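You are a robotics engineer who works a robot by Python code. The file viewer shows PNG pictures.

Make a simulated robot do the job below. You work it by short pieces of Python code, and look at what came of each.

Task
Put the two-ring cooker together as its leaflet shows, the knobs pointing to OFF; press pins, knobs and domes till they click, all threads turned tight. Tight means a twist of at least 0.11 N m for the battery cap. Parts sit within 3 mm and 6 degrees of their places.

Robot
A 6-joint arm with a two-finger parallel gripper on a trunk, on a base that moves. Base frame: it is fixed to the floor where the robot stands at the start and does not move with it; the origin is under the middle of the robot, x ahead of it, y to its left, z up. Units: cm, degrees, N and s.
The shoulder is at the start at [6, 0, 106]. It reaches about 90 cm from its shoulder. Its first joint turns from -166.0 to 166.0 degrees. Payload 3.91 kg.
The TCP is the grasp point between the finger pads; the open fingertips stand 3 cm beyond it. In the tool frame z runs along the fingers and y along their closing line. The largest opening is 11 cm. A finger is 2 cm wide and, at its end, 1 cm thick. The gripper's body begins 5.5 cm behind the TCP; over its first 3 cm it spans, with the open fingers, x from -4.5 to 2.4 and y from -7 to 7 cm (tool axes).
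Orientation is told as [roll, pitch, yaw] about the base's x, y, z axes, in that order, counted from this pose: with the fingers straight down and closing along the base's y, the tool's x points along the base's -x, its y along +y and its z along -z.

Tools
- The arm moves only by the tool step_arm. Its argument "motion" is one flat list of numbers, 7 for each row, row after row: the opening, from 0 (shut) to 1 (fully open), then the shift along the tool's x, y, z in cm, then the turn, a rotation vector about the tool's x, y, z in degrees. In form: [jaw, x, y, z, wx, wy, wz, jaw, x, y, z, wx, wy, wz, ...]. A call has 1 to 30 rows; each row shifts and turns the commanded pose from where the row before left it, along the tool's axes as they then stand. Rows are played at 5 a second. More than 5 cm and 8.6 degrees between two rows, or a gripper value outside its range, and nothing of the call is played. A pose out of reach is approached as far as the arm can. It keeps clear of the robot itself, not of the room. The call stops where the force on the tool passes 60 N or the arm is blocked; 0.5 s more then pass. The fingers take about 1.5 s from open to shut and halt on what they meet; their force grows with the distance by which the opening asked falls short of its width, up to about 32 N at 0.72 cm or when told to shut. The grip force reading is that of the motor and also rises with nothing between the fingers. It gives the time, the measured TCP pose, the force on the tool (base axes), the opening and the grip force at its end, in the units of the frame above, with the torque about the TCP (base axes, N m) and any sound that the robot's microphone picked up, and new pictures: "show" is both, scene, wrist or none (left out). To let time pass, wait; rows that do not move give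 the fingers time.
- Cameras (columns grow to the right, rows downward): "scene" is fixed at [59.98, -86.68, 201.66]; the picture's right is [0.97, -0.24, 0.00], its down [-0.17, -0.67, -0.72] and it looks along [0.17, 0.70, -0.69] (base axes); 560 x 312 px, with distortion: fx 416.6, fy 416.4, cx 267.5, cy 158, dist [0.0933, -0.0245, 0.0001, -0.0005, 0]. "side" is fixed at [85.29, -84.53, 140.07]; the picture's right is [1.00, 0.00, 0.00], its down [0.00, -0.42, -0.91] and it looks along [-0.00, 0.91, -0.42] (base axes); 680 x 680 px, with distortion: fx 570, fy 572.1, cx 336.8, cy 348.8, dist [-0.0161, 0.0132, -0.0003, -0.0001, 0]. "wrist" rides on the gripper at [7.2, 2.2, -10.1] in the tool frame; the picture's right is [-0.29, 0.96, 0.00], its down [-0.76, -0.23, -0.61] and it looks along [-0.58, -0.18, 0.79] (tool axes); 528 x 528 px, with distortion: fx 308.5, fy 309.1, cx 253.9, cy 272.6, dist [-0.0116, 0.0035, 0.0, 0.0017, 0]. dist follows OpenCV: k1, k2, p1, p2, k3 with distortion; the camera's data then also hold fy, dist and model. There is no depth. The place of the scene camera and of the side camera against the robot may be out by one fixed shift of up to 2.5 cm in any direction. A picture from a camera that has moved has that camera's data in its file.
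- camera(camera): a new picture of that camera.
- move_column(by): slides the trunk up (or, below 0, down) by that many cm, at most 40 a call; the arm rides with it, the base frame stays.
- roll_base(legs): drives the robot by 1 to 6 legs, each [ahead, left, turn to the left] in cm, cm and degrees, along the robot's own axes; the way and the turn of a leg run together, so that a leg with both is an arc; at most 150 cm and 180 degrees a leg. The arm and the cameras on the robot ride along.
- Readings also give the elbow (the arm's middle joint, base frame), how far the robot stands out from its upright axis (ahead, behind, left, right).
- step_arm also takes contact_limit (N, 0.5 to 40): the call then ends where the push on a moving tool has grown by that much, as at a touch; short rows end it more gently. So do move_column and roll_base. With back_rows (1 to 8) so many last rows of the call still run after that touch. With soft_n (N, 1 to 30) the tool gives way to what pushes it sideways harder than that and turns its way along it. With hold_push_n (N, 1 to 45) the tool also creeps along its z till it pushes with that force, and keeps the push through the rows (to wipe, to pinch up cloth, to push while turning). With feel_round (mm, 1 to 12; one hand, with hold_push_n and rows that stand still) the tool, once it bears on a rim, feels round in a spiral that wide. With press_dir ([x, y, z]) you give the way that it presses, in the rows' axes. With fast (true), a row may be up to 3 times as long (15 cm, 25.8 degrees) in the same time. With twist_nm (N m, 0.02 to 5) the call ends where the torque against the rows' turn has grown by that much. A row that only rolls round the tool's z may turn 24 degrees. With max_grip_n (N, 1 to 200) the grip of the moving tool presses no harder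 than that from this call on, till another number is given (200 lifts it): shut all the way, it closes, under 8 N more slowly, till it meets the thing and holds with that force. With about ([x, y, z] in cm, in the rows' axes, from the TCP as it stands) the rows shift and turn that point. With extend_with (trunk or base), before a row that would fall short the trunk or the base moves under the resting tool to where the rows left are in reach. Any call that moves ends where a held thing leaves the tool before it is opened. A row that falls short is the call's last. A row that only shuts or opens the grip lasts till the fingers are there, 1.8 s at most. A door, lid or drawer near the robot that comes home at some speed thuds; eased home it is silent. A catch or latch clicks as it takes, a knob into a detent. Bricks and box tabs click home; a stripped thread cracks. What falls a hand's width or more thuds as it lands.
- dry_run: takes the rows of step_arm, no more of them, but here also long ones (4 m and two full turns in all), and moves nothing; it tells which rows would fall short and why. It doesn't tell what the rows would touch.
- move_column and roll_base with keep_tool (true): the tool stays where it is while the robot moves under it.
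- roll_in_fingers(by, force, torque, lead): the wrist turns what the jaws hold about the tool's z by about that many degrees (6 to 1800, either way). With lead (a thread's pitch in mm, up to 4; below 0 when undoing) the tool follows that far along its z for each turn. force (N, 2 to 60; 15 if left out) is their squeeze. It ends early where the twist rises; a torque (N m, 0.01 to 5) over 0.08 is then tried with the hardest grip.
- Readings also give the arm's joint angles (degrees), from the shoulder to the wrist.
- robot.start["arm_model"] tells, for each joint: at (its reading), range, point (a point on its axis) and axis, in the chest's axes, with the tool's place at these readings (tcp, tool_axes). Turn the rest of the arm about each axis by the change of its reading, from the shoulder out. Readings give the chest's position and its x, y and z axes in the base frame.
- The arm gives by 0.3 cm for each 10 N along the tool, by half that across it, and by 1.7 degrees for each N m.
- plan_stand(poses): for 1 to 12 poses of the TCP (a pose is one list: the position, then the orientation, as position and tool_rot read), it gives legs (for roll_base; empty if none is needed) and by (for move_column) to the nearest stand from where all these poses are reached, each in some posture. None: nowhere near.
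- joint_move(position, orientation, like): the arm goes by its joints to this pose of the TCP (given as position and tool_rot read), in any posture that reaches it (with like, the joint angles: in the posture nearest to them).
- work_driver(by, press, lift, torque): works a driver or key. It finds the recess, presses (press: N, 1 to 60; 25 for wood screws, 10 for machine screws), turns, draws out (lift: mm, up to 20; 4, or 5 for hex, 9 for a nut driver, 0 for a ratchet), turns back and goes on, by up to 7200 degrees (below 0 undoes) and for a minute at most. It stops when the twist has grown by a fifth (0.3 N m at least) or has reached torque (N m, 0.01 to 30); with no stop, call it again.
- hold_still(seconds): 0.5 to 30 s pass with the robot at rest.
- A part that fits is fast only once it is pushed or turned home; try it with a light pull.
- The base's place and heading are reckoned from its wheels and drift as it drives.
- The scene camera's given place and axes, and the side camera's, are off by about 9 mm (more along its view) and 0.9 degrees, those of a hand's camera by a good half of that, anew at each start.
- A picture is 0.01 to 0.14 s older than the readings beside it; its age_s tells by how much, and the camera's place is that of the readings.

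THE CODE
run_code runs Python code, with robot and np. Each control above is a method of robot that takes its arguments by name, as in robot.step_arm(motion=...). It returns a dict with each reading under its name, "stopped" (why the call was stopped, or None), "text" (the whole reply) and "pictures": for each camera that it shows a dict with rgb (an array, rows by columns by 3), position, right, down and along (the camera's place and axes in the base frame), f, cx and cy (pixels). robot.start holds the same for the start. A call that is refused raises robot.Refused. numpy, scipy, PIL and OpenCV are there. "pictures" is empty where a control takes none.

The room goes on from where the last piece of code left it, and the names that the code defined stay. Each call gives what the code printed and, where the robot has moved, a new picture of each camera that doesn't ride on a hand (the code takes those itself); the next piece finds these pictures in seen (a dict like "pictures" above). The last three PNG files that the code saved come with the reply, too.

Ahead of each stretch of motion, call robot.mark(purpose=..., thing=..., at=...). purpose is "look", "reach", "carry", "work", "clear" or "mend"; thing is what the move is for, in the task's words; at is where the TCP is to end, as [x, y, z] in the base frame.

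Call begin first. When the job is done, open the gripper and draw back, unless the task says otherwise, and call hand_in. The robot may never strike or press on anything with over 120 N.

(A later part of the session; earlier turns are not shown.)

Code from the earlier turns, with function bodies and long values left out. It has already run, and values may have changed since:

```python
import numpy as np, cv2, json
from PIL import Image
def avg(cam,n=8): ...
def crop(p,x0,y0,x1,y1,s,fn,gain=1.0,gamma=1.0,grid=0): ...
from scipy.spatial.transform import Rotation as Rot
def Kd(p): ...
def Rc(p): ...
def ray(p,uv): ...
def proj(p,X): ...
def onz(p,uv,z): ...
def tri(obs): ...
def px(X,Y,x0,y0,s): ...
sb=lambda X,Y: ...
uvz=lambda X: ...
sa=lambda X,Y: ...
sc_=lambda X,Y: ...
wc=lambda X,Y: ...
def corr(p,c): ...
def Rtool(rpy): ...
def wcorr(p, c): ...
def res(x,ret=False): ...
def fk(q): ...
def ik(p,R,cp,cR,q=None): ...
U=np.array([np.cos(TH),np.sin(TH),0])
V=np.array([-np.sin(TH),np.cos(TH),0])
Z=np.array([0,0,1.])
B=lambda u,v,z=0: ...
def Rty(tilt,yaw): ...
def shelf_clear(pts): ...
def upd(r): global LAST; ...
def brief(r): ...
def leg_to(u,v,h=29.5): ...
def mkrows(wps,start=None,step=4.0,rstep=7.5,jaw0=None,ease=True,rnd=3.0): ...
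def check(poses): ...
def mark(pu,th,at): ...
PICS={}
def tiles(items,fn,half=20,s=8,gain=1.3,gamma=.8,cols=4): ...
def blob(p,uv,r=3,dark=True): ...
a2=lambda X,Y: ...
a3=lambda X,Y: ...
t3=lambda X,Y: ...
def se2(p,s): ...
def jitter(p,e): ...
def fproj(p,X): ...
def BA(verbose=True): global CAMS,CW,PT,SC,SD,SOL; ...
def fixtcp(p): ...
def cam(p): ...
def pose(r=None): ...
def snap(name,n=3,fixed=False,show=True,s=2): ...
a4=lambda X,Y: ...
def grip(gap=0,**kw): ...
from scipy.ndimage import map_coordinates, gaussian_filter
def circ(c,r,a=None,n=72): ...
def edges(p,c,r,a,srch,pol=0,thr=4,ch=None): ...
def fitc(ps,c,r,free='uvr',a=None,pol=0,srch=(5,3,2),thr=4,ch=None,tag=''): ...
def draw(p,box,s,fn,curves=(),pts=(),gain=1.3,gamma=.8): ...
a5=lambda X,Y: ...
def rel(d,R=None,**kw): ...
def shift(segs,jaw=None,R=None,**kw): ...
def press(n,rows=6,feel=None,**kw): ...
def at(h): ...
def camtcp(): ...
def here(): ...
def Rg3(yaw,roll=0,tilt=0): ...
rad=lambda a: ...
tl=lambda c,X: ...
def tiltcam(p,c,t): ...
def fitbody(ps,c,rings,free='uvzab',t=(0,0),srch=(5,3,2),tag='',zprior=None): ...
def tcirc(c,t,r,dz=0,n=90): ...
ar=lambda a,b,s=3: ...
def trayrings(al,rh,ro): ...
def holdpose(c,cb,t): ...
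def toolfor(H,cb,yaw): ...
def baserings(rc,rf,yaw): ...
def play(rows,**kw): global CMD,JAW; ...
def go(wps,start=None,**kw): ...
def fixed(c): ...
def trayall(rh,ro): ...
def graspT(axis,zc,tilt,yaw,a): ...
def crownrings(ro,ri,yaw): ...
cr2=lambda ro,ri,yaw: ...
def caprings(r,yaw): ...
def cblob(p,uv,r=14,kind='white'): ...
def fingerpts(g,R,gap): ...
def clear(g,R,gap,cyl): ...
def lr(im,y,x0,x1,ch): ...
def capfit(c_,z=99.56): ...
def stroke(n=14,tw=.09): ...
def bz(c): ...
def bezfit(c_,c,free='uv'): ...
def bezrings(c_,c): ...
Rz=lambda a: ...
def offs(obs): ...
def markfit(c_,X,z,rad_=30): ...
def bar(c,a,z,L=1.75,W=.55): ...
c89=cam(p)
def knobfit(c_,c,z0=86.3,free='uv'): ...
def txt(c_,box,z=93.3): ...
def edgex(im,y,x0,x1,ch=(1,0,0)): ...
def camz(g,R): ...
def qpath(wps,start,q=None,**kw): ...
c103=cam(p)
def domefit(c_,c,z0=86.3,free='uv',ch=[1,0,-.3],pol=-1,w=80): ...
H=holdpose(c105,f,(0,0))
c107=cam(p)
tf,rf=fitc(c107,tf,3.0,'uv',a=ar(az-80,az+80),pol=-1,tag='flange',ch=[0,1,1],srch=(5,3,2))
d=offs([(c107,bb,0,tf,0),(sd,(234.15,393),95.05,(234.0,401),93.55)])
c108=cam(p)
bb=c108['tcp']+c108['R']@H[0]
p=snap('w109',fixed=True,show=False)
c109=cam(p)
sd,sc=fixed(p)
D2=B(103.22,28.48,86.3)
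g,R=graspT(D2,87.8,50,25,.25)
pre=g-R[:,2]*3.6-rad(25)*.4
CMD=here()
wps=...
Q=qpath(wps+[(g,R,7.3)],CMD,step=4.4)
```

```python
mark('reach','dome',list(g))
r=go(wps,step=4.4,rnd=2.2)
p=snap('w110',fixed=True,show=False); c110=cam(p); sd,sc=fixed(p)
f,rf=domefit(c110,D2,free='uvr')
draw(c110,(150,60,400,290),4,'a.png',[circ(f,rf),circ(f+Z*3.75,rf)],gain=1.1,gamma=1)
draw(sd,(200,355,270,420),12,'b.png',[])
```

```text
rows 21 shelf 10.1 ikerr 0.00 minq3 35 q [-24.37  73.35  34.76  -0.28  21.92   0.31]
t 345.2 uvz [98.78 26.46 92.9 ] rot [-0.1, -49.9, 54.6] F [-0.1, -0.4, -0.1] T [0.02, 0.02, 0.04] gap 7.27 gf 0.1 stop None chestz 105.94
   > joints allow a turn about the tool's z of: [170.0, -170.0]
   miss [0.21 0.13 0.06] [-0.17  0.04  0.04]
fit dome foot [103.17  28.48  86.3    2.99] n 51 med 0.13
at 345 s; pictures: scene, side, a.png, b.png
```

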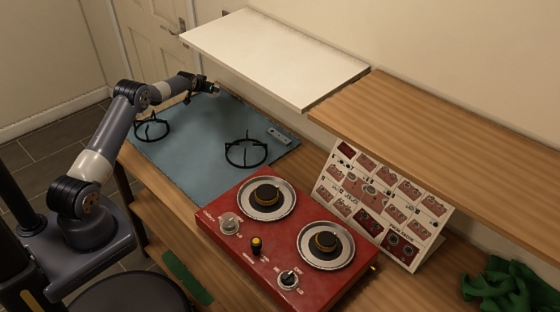

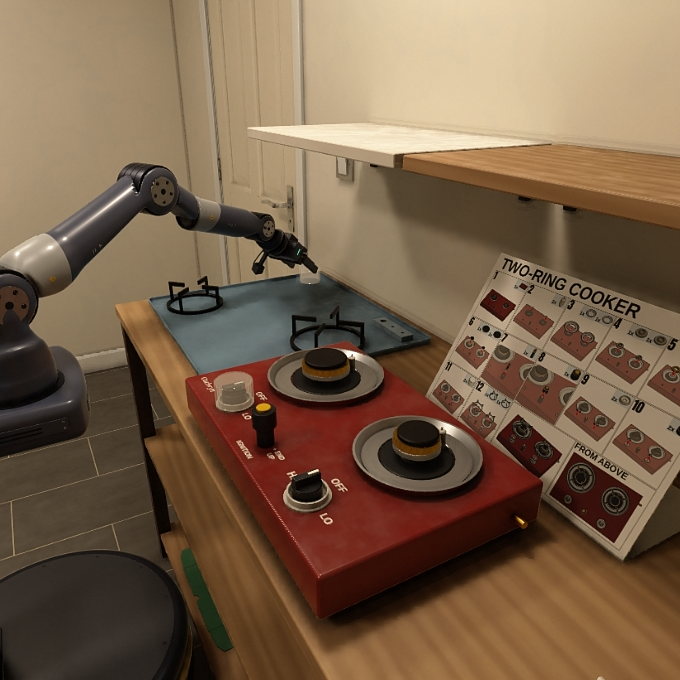

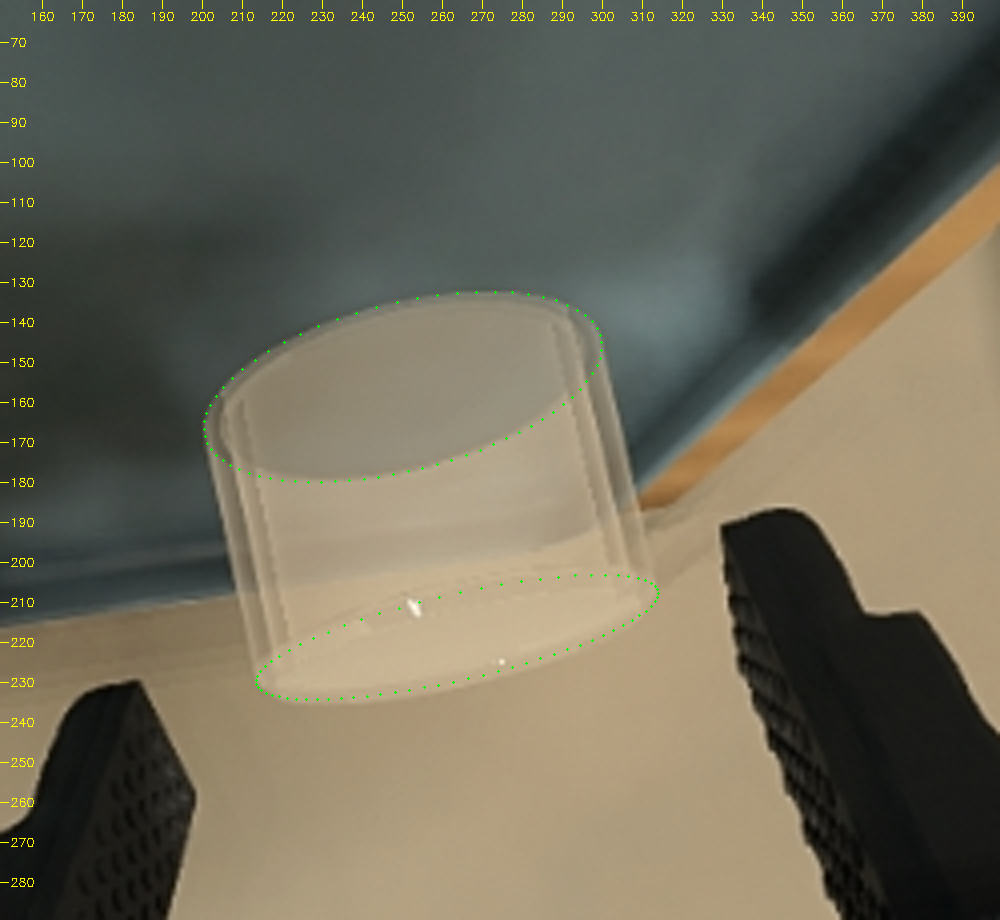

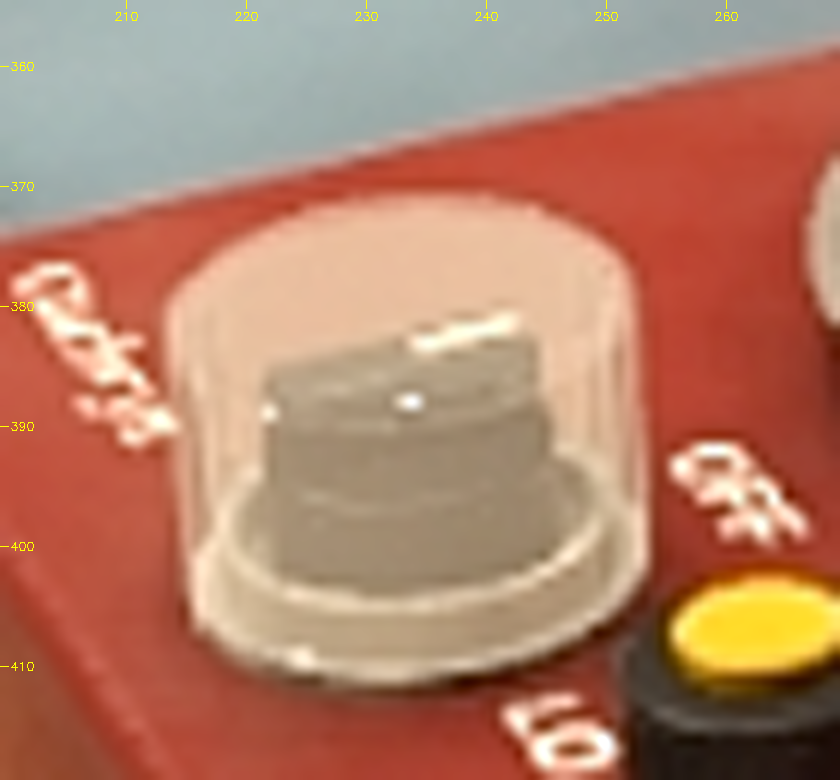

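```python
D2=B(103.18,28.48,86.3)
g,R=graspT(D2,87.8,49.9,25.1,.2)
d=g-here()[0]; print(uvz(d))
r=shift([(d*.6,1),(d*.4,1)],jaw=7.1)
p=snap('w111',show=False); c111=cam(p)
f,rf=domefit(c111,D2,free='uvr'); print(tl(c111,f))
if abs(tl(c111,f)[1])<.3:
    r=grip(0,max_grip_n=27)
    p=snap('w112',show=False); c112=cam(p)
    f,rf=domefit(c112,D2,free='uvr'); print(tl(c112,f))
    a=crop(c111,160,120,360,300,3,'a.png',1.1,1,10); b=draw(c112,(160,120,360,300),3,'a.png',[circ(f,rf),circ(f+Z*3.75,rf)],gain=1.1,gamma=1)
    Image.fromarray(np.hstack([a,b])).save('a.png')
    H=holdpose(c112,f,(0,0))
    SR=B(56.85,-65.15,93.3); yw=-52
    g,R=toolfor(H,SR+Z*4.5,yw); print(uvz(g))
    CMD=here()
    wps=[(CMD[0]+B(-2,-1,3.4),None,0),(B(84,8,100),Rz(3)@CMD[1],0),(B(67,-28,106.5),Rz(-22)@CMD[1],0),(B(61,-55,107),Rz(-44)@CMD[1],0),(g+B(1,2.5,2.2),Rz(yw+2)@CMD[1],0),(g,R,0)]
    Q=qpath(wps,CMD,step=4.4); print(Q.round(0))
    rows,poses=mkrows(wps,start=CMD,step=4.4)
    print(np.array([uvz(p_+R_@H[0]) for p_,R_ in poses]).round(1).tolist())
    print(np.array([uvz(p_+R_@np.array([7.2,2.2,-10.1])) for p_,R_ in poses]).round(0).tolist())
```

```text
[ 2.66  1.23 -2.37]
t 346.4 uvz [101.47  27.6   90.65] rot [0.0, -50.1, 54.5] F [0.6, 0.2, 0.2] T [0.02, 0.0, 0.04] gap 7.13 gf 0.0 stop None chestz 105.94
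   > joints allow a turn about the tool's z of: [170.0, -170.0]
fit dome foot [103.15  28.54  86.3    2.97] n 54 med 0.16
[1.98 0.08 4.05]
t 347.5 uvz [101.38  27.62  90.45] rot [-0.1, -50.0, 54.5] F [-0.2, -0.3, 0.4] T [0.06, 0.01, -0.02] gap 5.83 gf 25.1 stop None chestz 105.95
   > mean force: [0.21, 0.46, 0.34]
   > joints allow a turn about the tool's z of: [170.0, -170.0]
fit dome foot [103.14  28.47  86.3    3.  ] n 54 med 0.14
[ 1.89 -0.03  4.16]
[ 55.11 -64.23 101.92]
[[ 100.   27.   92.  -24.   77.   27.   -0.   25.    0.    0.   13.]
 [  98.   25.   94.  -23.   69.   41.    3.   20.   -4.    0.   10.]
 [  95.   22.   96.  -21.   62.   54.   11.   15.  -13.    0.   10.]
 [  92.   18.   97.  -19.   55.   64.   26.   12.  -29.    0.   10.]
 [  90.   15.   98.  -16.   50.   73.   45.   10.  -51.    0.   10.]
 [  87.   12.   99.  -14.   45.   81.   63.   11.  -71.    0.   11.]
 [  84.    8.  100.  -10.   40.   88.   75.   13.  -85.    0.   12.]
 [  82.    5.  101.   -7.   36.   94.   81.   14.  -92.    0.   13.]
 [  81.    1.  101.   -2.   32.   98.   84.   15.  -97.    0.   14.]
 [  79.   -3.  102.    2.   29.  102.   85.   16.  -99.    0.   15.]
 [  77.   -7.  103.    7.   25.  105.   85.   18. -100.    0.   16.]
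 [  75.  -11.  103.   13.   23.  108.   82.   20. -100.    0.   18.]
 [  73.  -15.  104.   19.   20.  109.   80.   23.  -99.    0.   19.]
 [  71.  -19.  105.   25.   19.  110.   77.   26.  -98.    0.   21.]
 [  70.  -23.  106.   32.   17.  110.   73.   29.  -97.    0.   23.]
 [  68.  -27.  106.   38.   17.  109.   71.   32.  -97.    0.   24.]
 [  66.  -31.  107.   44.   18.  107.   69.   35.  -96.    0.   26.]
 [  65.  -35.  107.   49.   20.  104.   67.   36.  -95.    0.   26.]
 [  64.  -39.  107.   53.   23.  100.   66.   37.  -94.    0.   27.]
 [  64.  -44.  107.   57.   26.   96.   64.   38.  -92.    0.   28.]
 [  63.  -48.  107.   60.   29.   91.   62.   39.  -90.    0.   29.]
 [  62.  -52.  107.   63.   32.   86.   60.   39.  -86.    0.   29.]
 [  60.  -56.  106.   66.   35.   81.   59.   40.  -85.    0.   31.]
 [  58.  -59.  105.   70.   39.   78.   59.   40.  -86.    0.   33.]
 [  56.  -63.  103.   72.   43.   75.   60.   40.  -87.    0.   35.]
 [  55.  -64.  102.   73.   45.   73.   61.   39.  -87.    0.   36.]]
[[102.1, 27.9, 88.1], [99.6, 25.6, 90.3], [96.9, 22.3, 91.4], [94.2, 19.1, 92.5], [91.5, 15.8, 93.6], [88.8, 12.6, 94.7], [86.2, 9.3, 95.7], [84.2, 5.4, 96.5], [82.4, 1.5, 97.2], [80.6, -2.5, 97.9], [78.8, -6.5, 98.6], [76.9, -10.5, 99.3], [75.1, -14.5, 100.0], [73.3, -18.5, 100.7], [71.5, -22.5, 101.4], [69.7, -26.5, 102.1], [68.4, -30.7, 102.4], [67.4, -35.1, 102.5], [66.5, -39.5, 102.6], [65.5, -43.9, 102.7], [64.5, -48.3, 102.7], [63.5, -52.6, 102.8], [62.0, -56.7, 102.4], [59.6, -60.2, 101.0], [57.5, -63.5, 99.2], [56.8, -65.2, 97.8]]
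[[88.0, 24.0, 93.0], [86.0, 21.0, 95.0], [83.0, 18.0, 97.0], [80.0, 15.0, 98.0], [78.0, 11.0, 99.0], [75.0, 8.0, 100.0], [72.0, 5.0, 101.0], [70.0, 1.0, 102.0], [68.0, -2.0, 102.0], [66.0, -5.0, 103.0], [64.0, -9.0, 104.0], [63.0, -12.0, 104.0], [61.0, -15.0, 105.0], [59.0, -19.0, 106.0], [57.0, -22.0, 107.0], [55.0, -25.0, 107.0], [54.0, -29.0, 108.0], [53.0, -32.0, 108.0], [52.0, -36.0, 108.0], [52.0, -39.0, 108.0], [51.0, -43.0, 108.0], [50.0, -46.0, 108.0], [49.0, -50.0, 107.0], [47.0, -53.0, 106.0], [46.0, -55.0, 104.0], [45.0, -57.0, 103.0]]
at 348 s; pictures: scene, side, a.png
```

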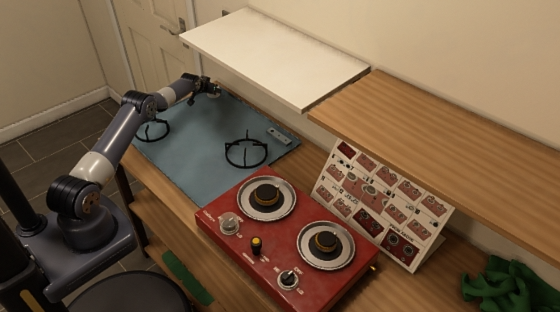

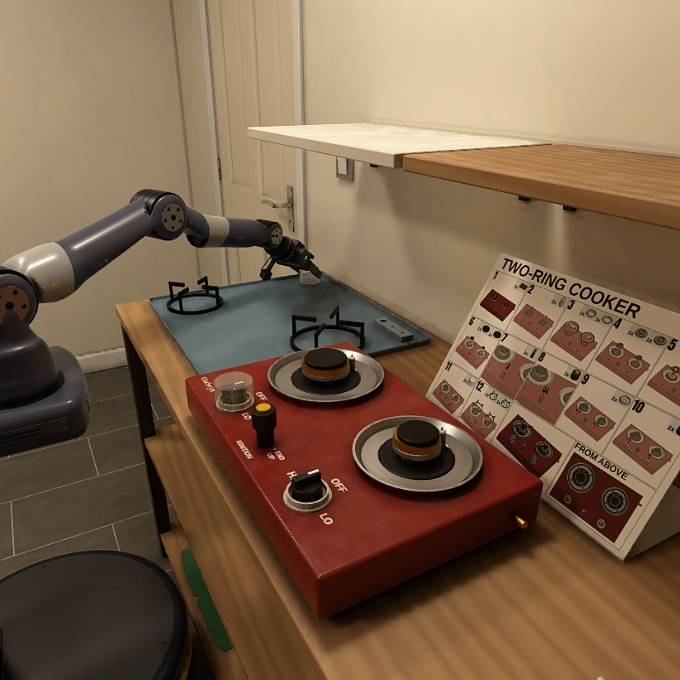

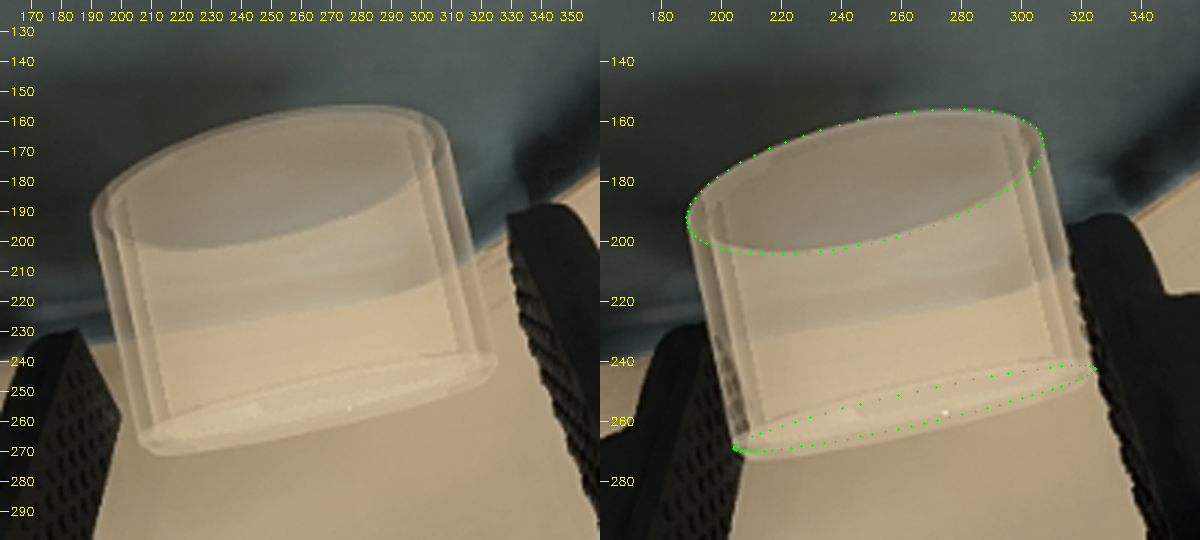

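```python
mark('carry','dome',list(g-Z*4.2))
r=go(wps,step=4.4)
p=snap('w113',fixed=True,show=False); c113=cam(p); sd,sc=fixed(p); print(at(H[0]))
bb=c113['tcp']+c113['R']@H[0]
az=np.degrees(np.arctan2(*uvz(c113['position']-SR)[1::-1]))
tf,rf=fitc(c113,SR+Z*.2,2.98,'uvr',a=ar(az-100,az+100),pol=-1,tag='flange',ch=[0,1,1],srch=(8,4,2))
draw(c113,(160,40,360,290),4,'a.png',[circ(bb,3),circ(tf,rf)],gain=1.1,gamma=1)
draw(sd,(265,415,345,520),9,'b.png',[circ(bb,3)])
```

```text
rows 26 shelf 9.7 ikerr 0.00 minq3 27 q [ 73.41  45.19  73.29  60.51  39.02 -87.2 ]
t 353.9 uvz [ 55.12 -64.46 101.9 ] rot [0.3, -49.9, 2.3] F [-0.1, 0.4, 0.0] T [0.0, 0.01, -0.01] gap 5.83 gf 25.4 stop None chestz 106.08
   > joints allow a turn about the tool's z of: [260.0, -80.0]
   miss [-0.01 -0.17 -0.11] [0.17 0.09 0.07]
[ 56.84 -65.3   97.68]
fit flange [ 56.96 -65.35  93.5    2.95] n 63 med 0.17
at 354 s; pictures: scene, side, a.png, b.png
```

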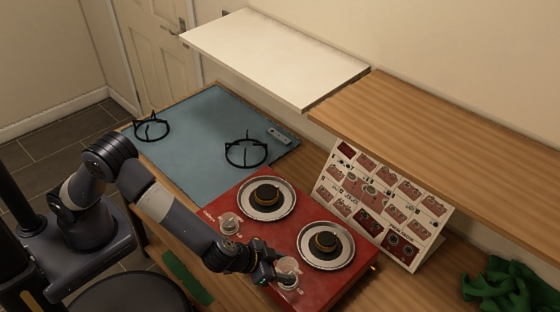

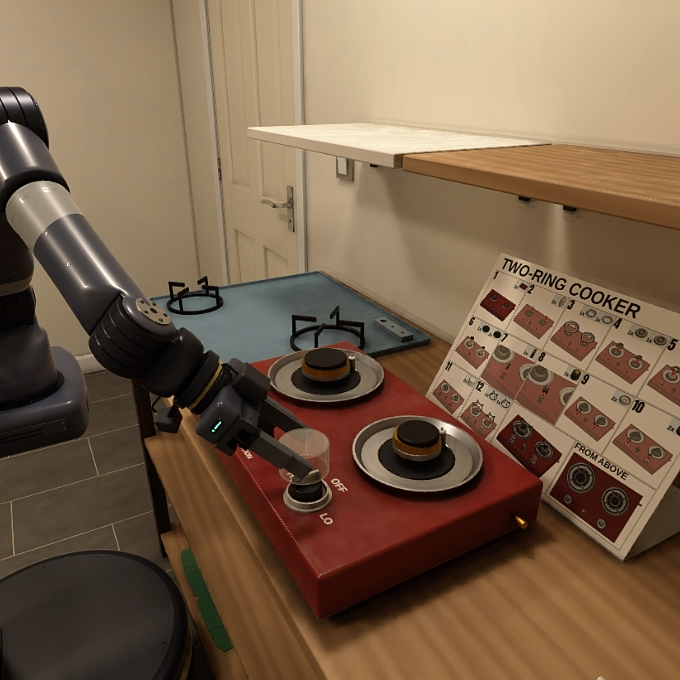

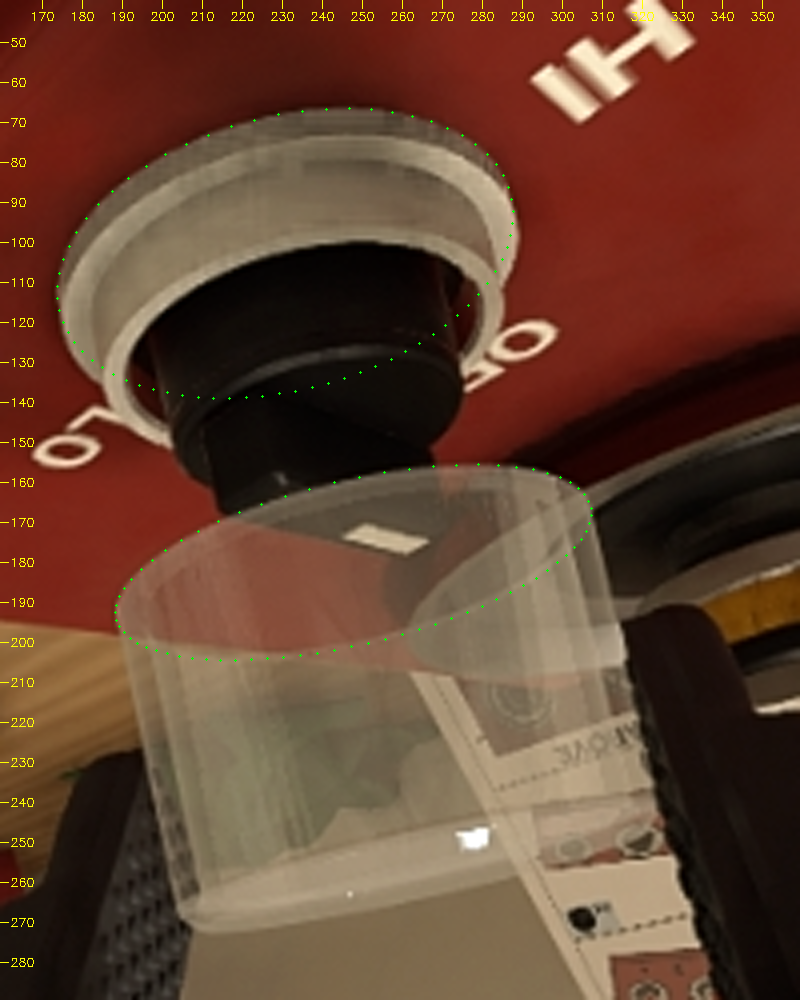

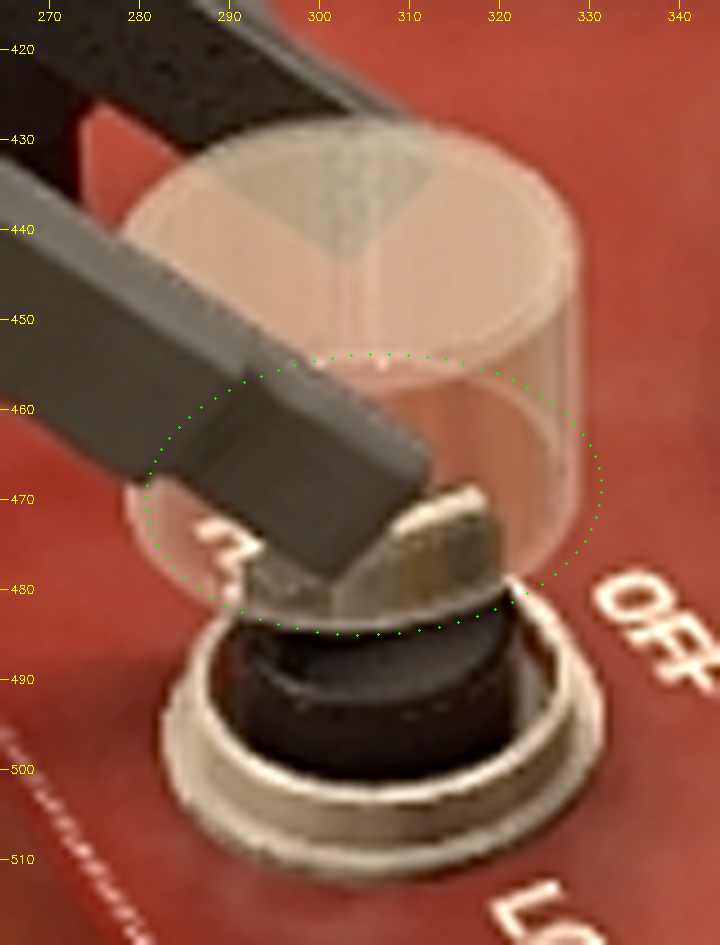

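```python
tf,rf=fitc(c113,tf-Z*.2+rad(-35)*.1,3.0,'uv',a=ar(az-80,az+80),pol=-1,tag='flange foot',ch=[0,1,1],srch=(3,2))
d=offs([(c113,bb,0,tf,0),(sd,(303.8,469),97.7,(307.0,495),93.55)])
r=shift([(d+Z*-.6,1),(B(0,0,-2.3),3)],contact_limit=3)
p=snap('w114',fixed=True,show=False); c114=cam(p); sd,sc=fixed(p); print(at(H[0]))
bb=c114['tcp']+c114['R']@H[0]
tf,rf=fitc(c114,tf,3.0,'uv',a=ar(az-80,az+80),pol=-1,tag='flange',ch=[0,1,1],srch=(4,3,2))
draw(c114,(170,100,340,280),6,'a.png',[circ(bb,3),circ(tf,rf)],gain=1.1,gamma=1)
draw(sd,(270,440,345,520),11,'b.png',[])
```

```text
fit flange foot [ 57.22 -65.54  93.3    3.  ] n 52 med 0.18
  held [ 56.81 -65.24  97.59] target [ 57.22 -65.54  93.3 ] across -0.01 along 0.51
  held [ 56.5  -65.27  97.7 ] target [ 56.91 -65.11  93.55] across -0.3 along 0.32
  shift [ 0.25 -0.18  0.  ]
t 355.5 uvz [ 55.32 -64.49  98.89] rot [0.2, -49.9, 2.4] F [1.0, -0.1, 0.0] T [0.0, -0.01, 0.0] gap 5.83 gf 25.2 stop None chestz 106.08
   > joints allow a turn about the tool's z of: [260.0, -80.0]
[ 57.13 -65.34  94.72]
fit flange [ 57.25 -65.49  93.3    3.  ] n 50 med 0.15
at 356 s; pictures: scene, side, a.png, b.png
```

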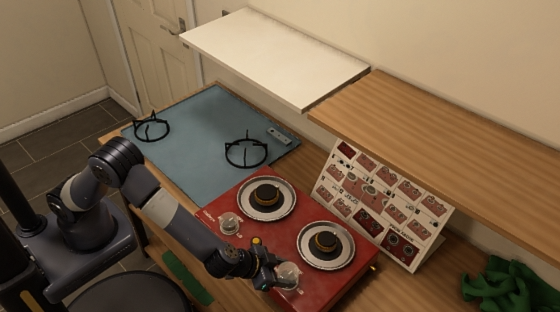

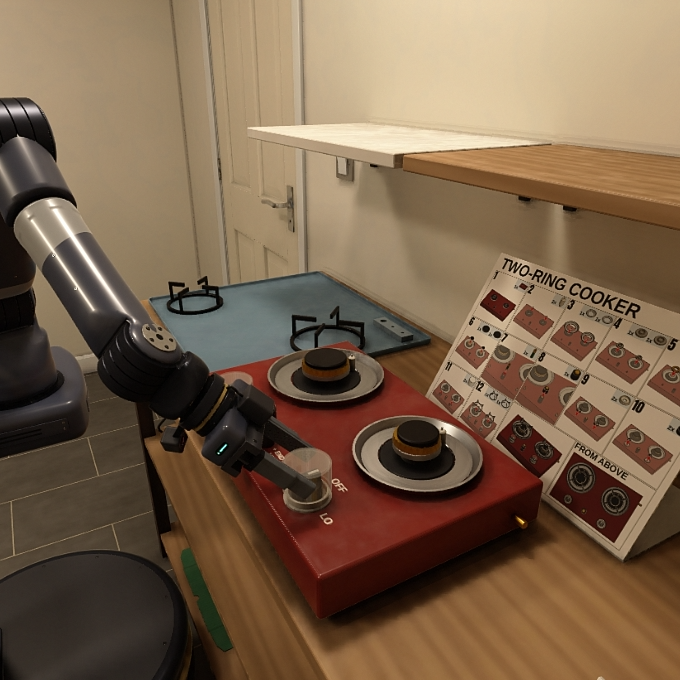

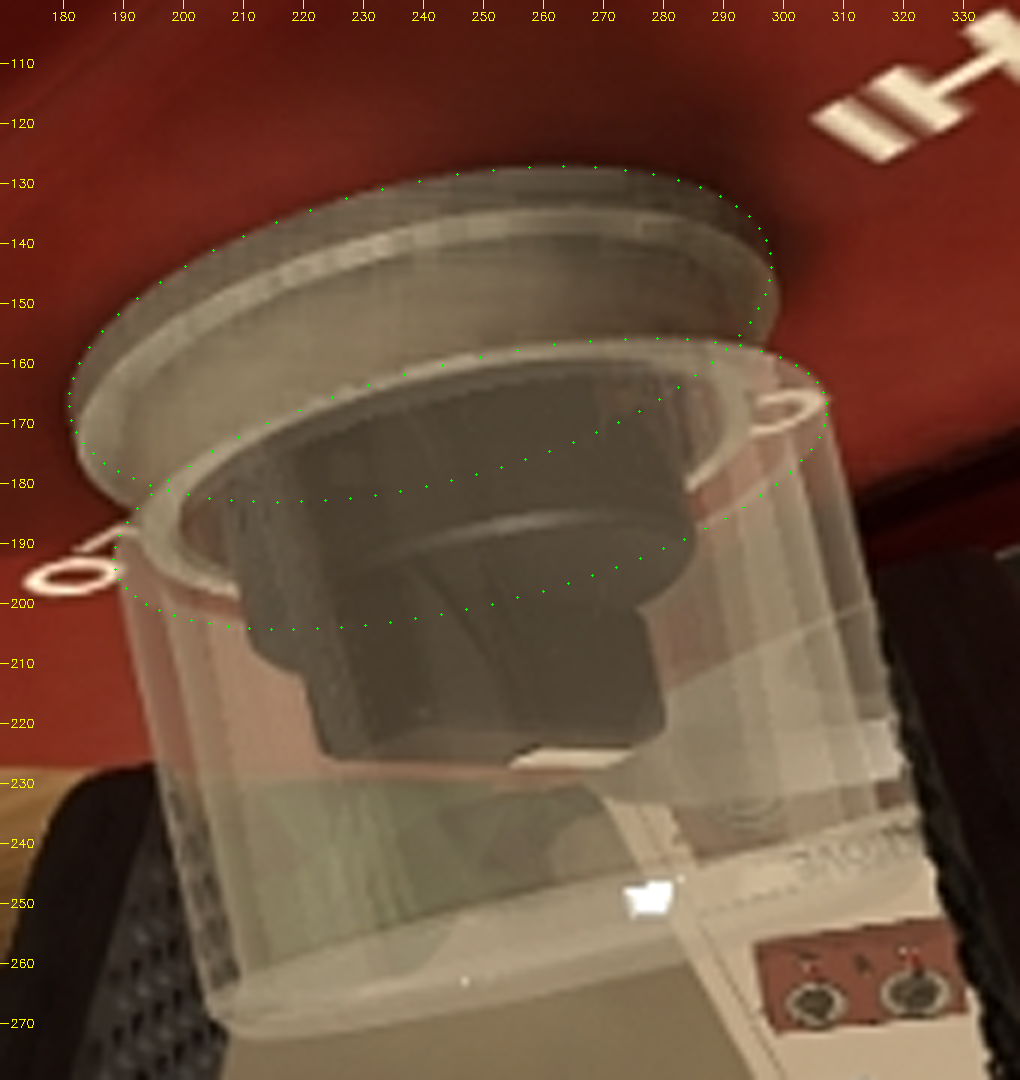

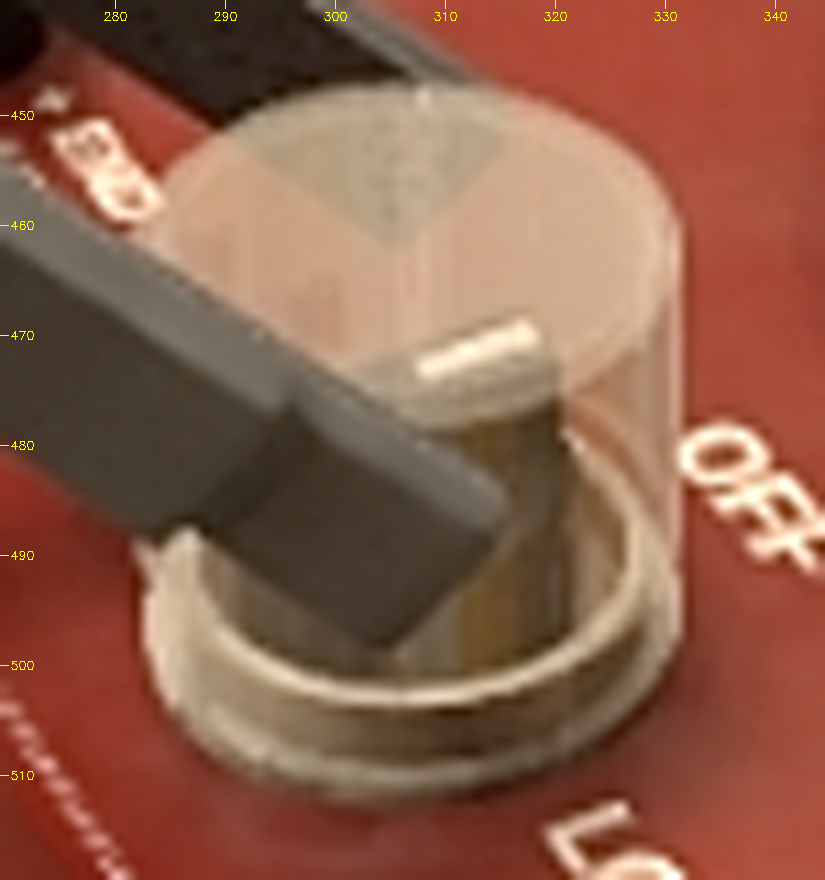

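```python
d=offs([(c114,bb,0,tf,0),(sd,(306.6,487),94.85,(307.0,495),93.55)])
mark('work','dome',list(here()[0]+d-Z*1.1))
r=shift([(d+Z*-.1,1),(B(0,0,-1.6),8)],contact_limit=7); print(at(H[0]))
print('snap' in r['text'])
p=snap('w115',fixed=True,show=False); c115=cam(p); sd,sc=fixed(p)
bb=c115['tcp']+c115['R']@H[0]
draw(c115,(170,100,340,280),6,'a.png',[circ(bb,3)],gain=1.1,gamma=1)
draw(sd,(270,440,345,520),11,'b.png',[])
```

```text
held [ 57.19 -65.28  94.67] target [ 57.25 -65.49  93.3 ] across -0.14 along 0.18
  held [ 56.84 -65.19  94.85] target [ 56.91 -65.11  93.55] across -0.02 along 0.1
  shift [-0.04 -0.14  0.  ]
t 357.8 uvz [ 55.24 -64.55  97.81] rot [0.2, -50.2, 2.6] F [-1.1, 2.2, 2.4] T [0.02, 0.03, 0.0] gap 5.83 gf 25.2 stop stopped in row 9: the force on the tool changed by as much as was asked; the commanded pose now lies on the row's line, as far along as the tool got chestz 106.08
   > joints allow a turn about the tool's z of: [260.0, -80.0]
   > heard: snap
   > stopped in row 9: the force on the tool changed by as much as was asked; the commanded pose now lies on the row's line, as far along as the tool got
[ 57.   -65.5   93.73]
True
at 358 s; pictures: scene, side, a.png, b.png
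```

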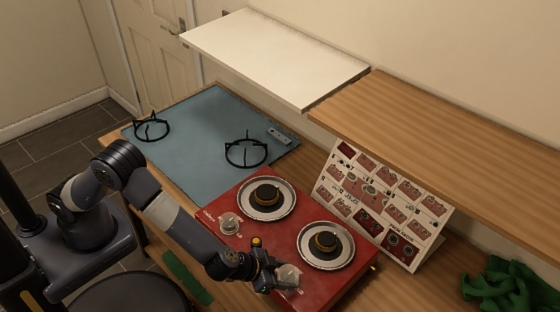

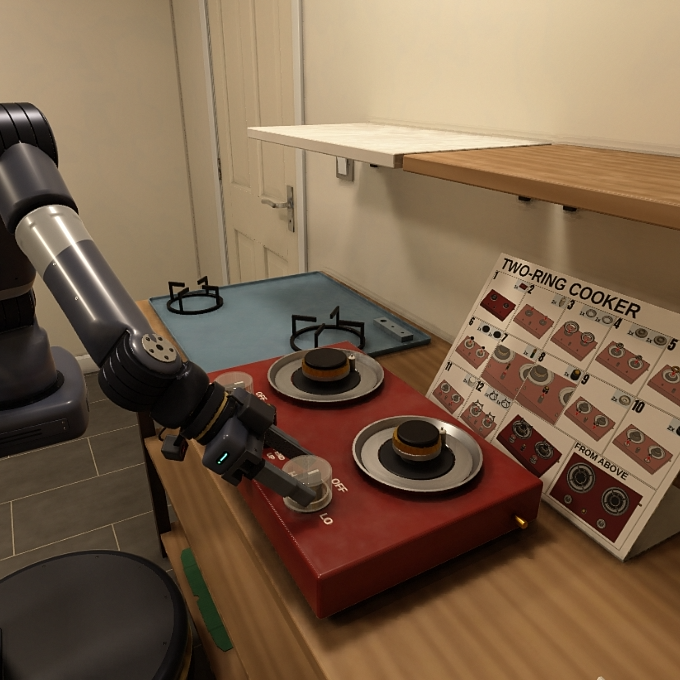

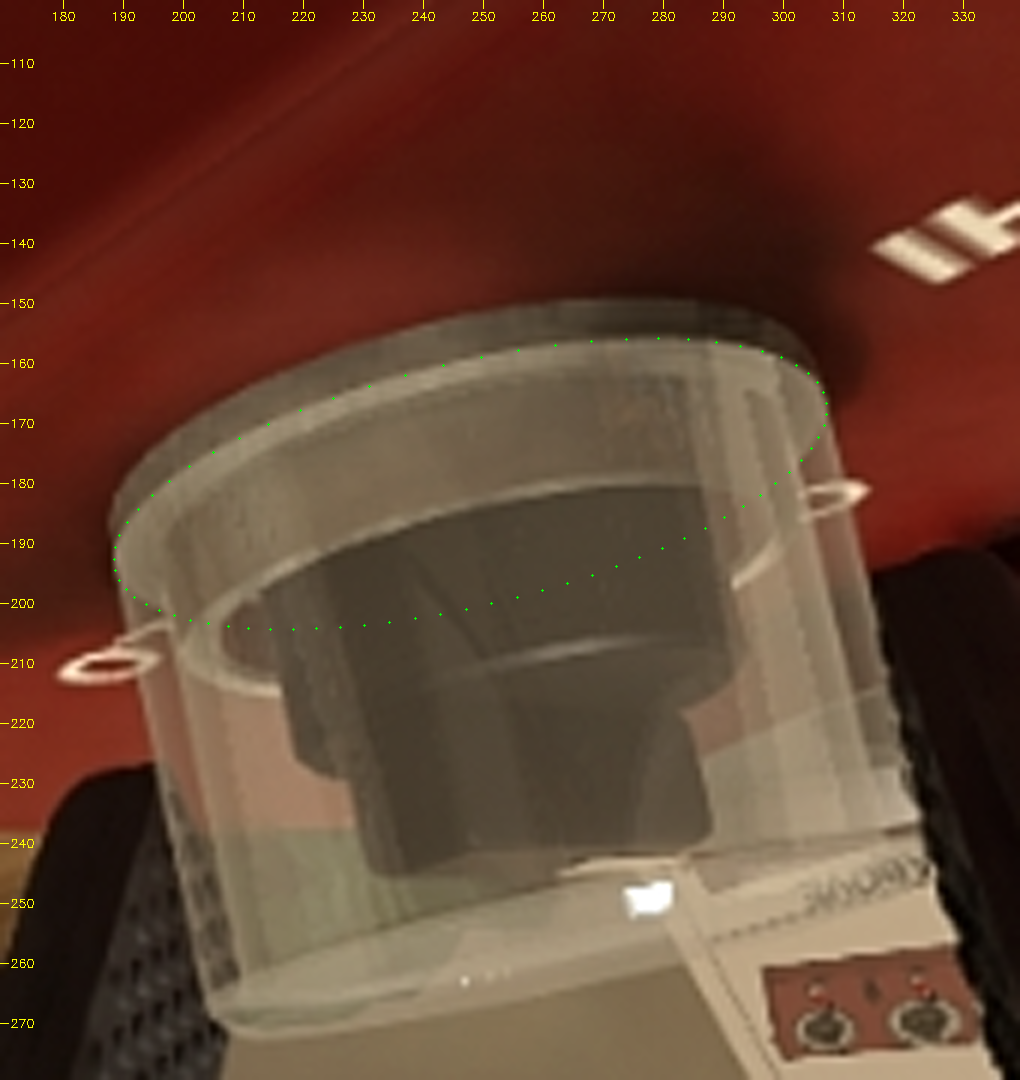

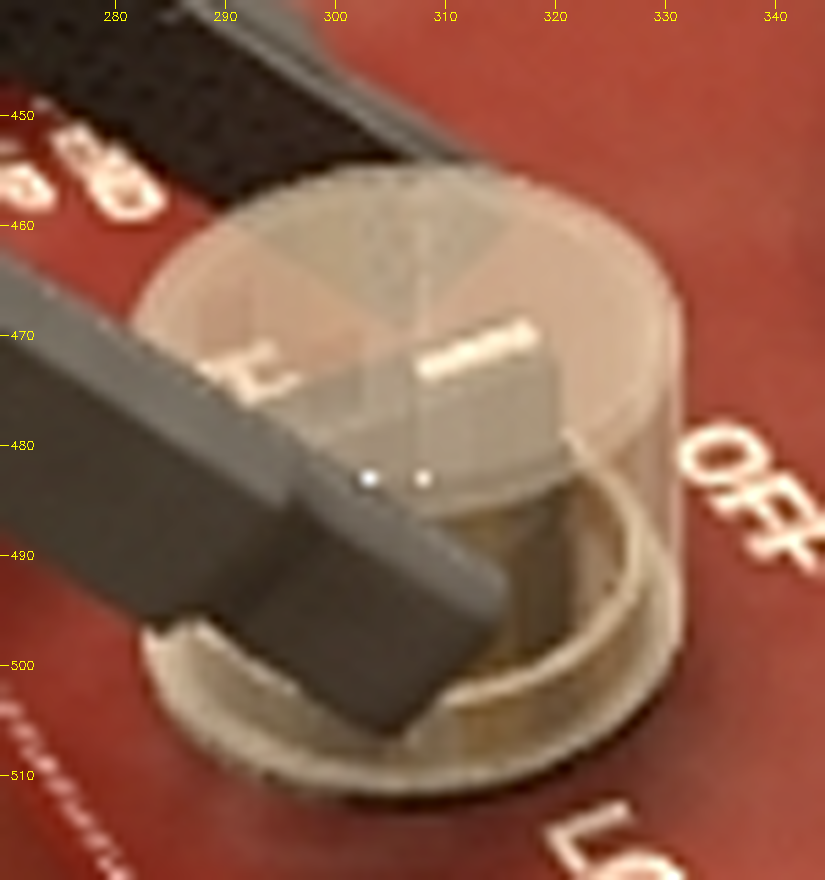

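```python
r=shift([(B(0,0,.26),2),(B(0,0,0),2)]); print(at(H[0]))
p=snap('w116',fixed=True,show=False); c116=cam(p); sd,sc=fixed(p)
a=crop(c115,170,120,340,280,4,'a.png',1.2,.9,10); b=crop(c116,170,120,340,280,4,'a.png',1.2,.9,10)
Image.fromarray(np.hstack([a,b])).save('a.png')
```

```text
t 358.7 uvz [ 55.21 -64.62  97.99] rot [0.4, -49.9, 2.5] F [-2.2, 1.4, -2.0] T [0.04, 0.05, 0.05] gap 5.83 gf 24.5 stop None chestz 106.08
   > mean force: [-1.45, 1.62, -1.69]
   > joints allow a turn about the tool's z of: [260.0, -80.0]
[ 56.99 -65.51  93.8 ]
at 359 s; pictures: scene, side, a.png
```

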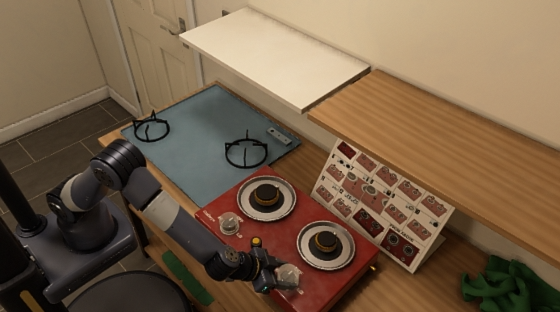

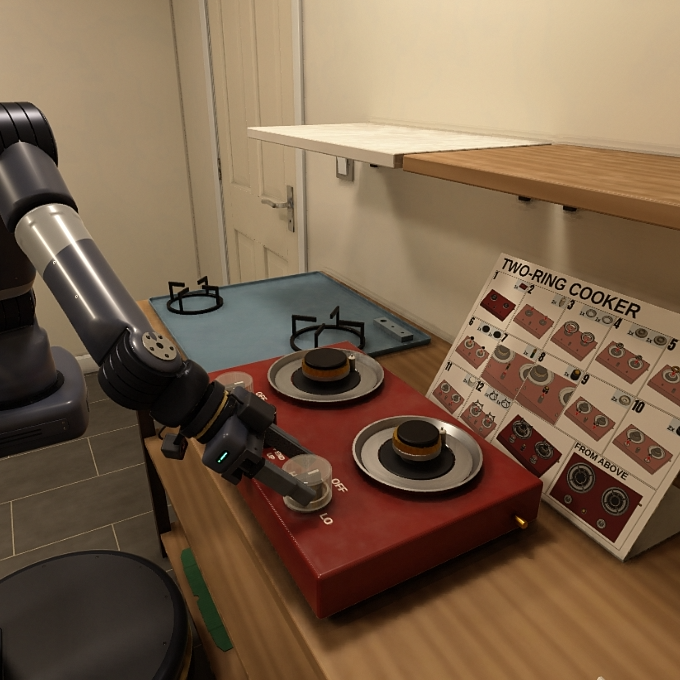

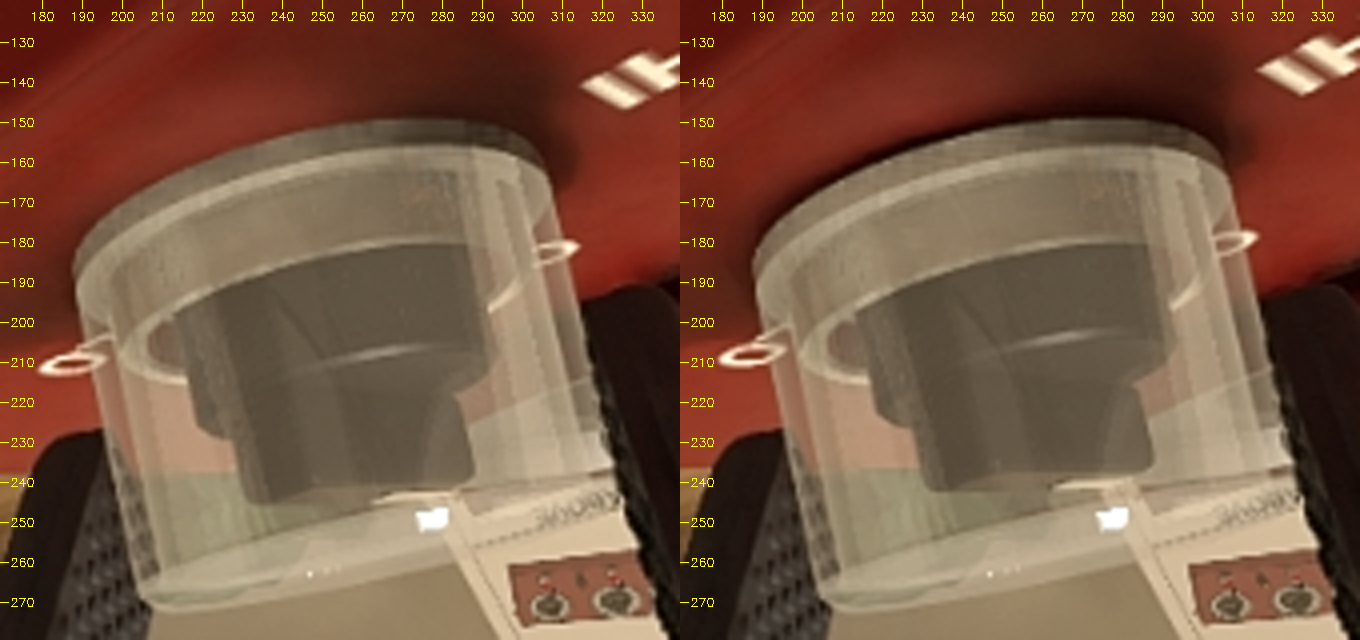

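```python
mark('clear','dome',list(here()[0]+Z*3))
R=here()[1]
r=play([[0,*(R.T@B(0,0,-.17)),0,0,0],[7.3/11,0,0,0,0,0,0]])
from scipy.optimize import minimize
def supfaces(x,S):
    "x: u,v,z,yaw,ta,tb; S: ring outer, ring width, ring height, post outer, post depth, arm width, top, arm height, arm inner"
    Ro,w,h,Po,pd,aw,top,ah,ri=S; F=[]
    def box(e,n,r0,r1,z0,z1):
        P=np.array([e*r+n*s*aw/2+np.array([0,0,z]) for r in(r0,r1) for s in(-1,1) for z in(z0,z1)]); F.append(P)
    for k in range(4):
        a=np.radians(x[3]+90*k); e=np.array([np.cos(a),np.sin(a),0]); n=np.array([-e[1],e[0],0]); box(e,n,Po-pd,Po,h*.5,top); box(e,n,ri,Po,top-ah,top)
    A=np.linspace(0,2*np.pi,49)
    for a0,a1 in zip(A[:-1],A[1:]): F.append(np.array([[r*np.cos(a),r*np.sin(a),z] for a in(a0,a1) for r in(Ro-w,Ro) for z in(0,h)]))
    F=np.array(F).reshape(-1,3)@Rot.from_rotvec(np.radians([x[4],x[5],0])).as_matrix().T+x[:3]
    return F[:,:1]*U+F[:,1:2]*V+F[:,2:]*Z
def supmask(c_,x,S,box,ss=4):
    x0,y0,x1,y1=box; P=supfaces(np.array(x,float),S); q=((fproj(c_,P)-[x0,y0]+.5)*ss-.5).reshape(-1,8,2); dep=((P-c_['position'])@c_['along']).reshape(-1,8); m=np.zeros(((y1-y0)*ss,(x1-x0)*ss),np.uint8)
    for g_,d_ in zip(q,dep):
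        if d_.min()>2 and np.abs(g_).max()<2e4: cv2.fillConvexPoly(m,cv2.convexHull((g_*16).astype(np.int32)),255,cv2.LINE_8,4)
    m=cv2.erode(m,np.ones((2,2),np.uint8)) if False else m
    return cv2.resize(m,(x1-x0,y1-y0),interpolation=cv2.INTER_AREA)/255.
def supshow(c_,x,S,box,s,fn,gain=1.4,gamma=.75):
    c=crop(c_,*box,s,fn,gain,gamma,10 if s>3 else 20); m=(cv2.resize(supmask(c_,x,S,box,s),None,fx=s,fy=s,interpolation=cv2.INTER_CUBIC)>.5).astype(np.uint8)
    cs,_=cv2.findContours(m,cv2.RETR_LIST,cv2.CHAIN_APPROX_NONE); c=c.copy(); cv2.drawContours(c,cs,-1,(0,255,0),1); Image.fromarray(c).save(fn); return c
def supfit(obs,x,S,fx,fs=(),blurs=(2,.8),tag=''):
    "obs: (camera, box, darkness map, weight map)"
    x=np.array(x,float);S=np.array(S,float); fx=list(fx);fs=list(fs); sc_=np.r_[np.array([1,1,1,8,8,8.])[fx],np.ones(len(fs))]
    for bl in blurs:
        T=[gaussian_filter(o[2],bl) for o in obs]
        def f(y):
            y=y*sc_; x_=x.copy();S_=S.copy(); x_[fx]+=y[:len(fx)]; S_[fs]+=y[len(fx):]
            return np.concatenate([((gaussian_filter(supmask(o[0],x_,S_,o[1]),np.hypot(bl,.6))-t)*o[3]).ravel() for o,t in zip(obs,T)])
        y=np.zeros(len(sc_))
        for it in range(7):
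            r0=f(y); J=np.array([(f(y+e)-f(y-e))/.08 for e in np.eye(len(y))*.04]).T; w=1/(1+(r0/.35)**2); A=(J.T*w)@J; dy=-np.linalg.solve(A+np.eye(len(y))*1e-3*np.trace(A)/len(y),(J.T*w)@r0); y+=np.clip(dy,-.5,.5)
            if np.abs(dy).max()<.004: break
        y=y*sc_; x[fx]+=y[:len(fx)]; S[fs]+=y[len(fx):]
    print('sup',tag,x.round(2),S.round(2)); return x,S
def dark(c_,box,lo,hi,ch=(0,.5,.5)):
    x0,y0,x1,y1=box; g_=c_['rgb'][y0:y1,x0:x1].astype(float)@np.array(ch); return np.clip((hi-g_)/(hi-lo),0,1)
sdS=fixed(PICS['w110'])[0]
print(sdS['rgb'][318,300],sdS['rgb'][335,330],sdS['rgb'][312,190],sdS['rgb'][305,195],c89['rgb'][250,60],c89['rgb'][305,110],c89['rgb'][185,90])
Sb=np.array([8.5,.8,.6,8.35,.7,.5,5.5,.8,2.7]); Ss=np.array([7.35,.8,.6,7.2,.7,.5,5.5,.8,2.7])
bB=(285,300,372,347); bS=(160,270,228,320)
w=np.ones((47,87)); w[40:,35:]=0; w[:15,60:]=0
xb,Sb=supfit([(sdS,bB,dark(sdS,bB,25,95),w)],[87.3,-14,86.3,45,0,0],Sb,[0,1,3],[0,3,6,8],blurs=(3,1.5,.8),tag='big')
xs_,Ss=supfit([(sdS,bS,dark(sdS,bS,25,110),1)],[68.2,25,86.3,45,0,0],Ss,[0,1,3],[0,3,6,8],blurs=(3,1.5,.8),tag='small')
a=supshow(sdS,xs_,Ss,(155,265,235,325),8,'b.png'); b=supshow(sdS,xb,Sb,(285,300,375,360),8,'b.png')
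Image.fromarray(np.hstack([a,b])).save('b.png')
supshow(c89,xb,Sb,(0,120,200,400),4,'c.png')
```

```text
t 359.4 uvz [ 55.38 -64.8   97.91] rot [0.4, -49.9, 2.5] F [0.3, -0.4, -0.3] T [0.0, 0.01, 0.0] gap 7.37 gf 0.0 stop None chestz 106.09
   > joints allow a turn about the tool's z of: [260.0, -80.0]
[9 7 4] [66 68 64] [5 4 1] [ 94 105 103] [84 96 95] [11 10  8] [65 76 75]
sup big [ 86.75 -14.66  86.3   43.19   0.     0.  ] [9.11 0.8  0.6  8.54 0.7  0.5  6.59 0.8  0.96]
sup small [68.12 24.81 86.3  44.56  0.    0.  ] [7.35 0.8  0.6  7.07 0.7  0.5  5.56 0.8  2.47]
at 359 s; pictures: scene, side, b.png, c.png
```

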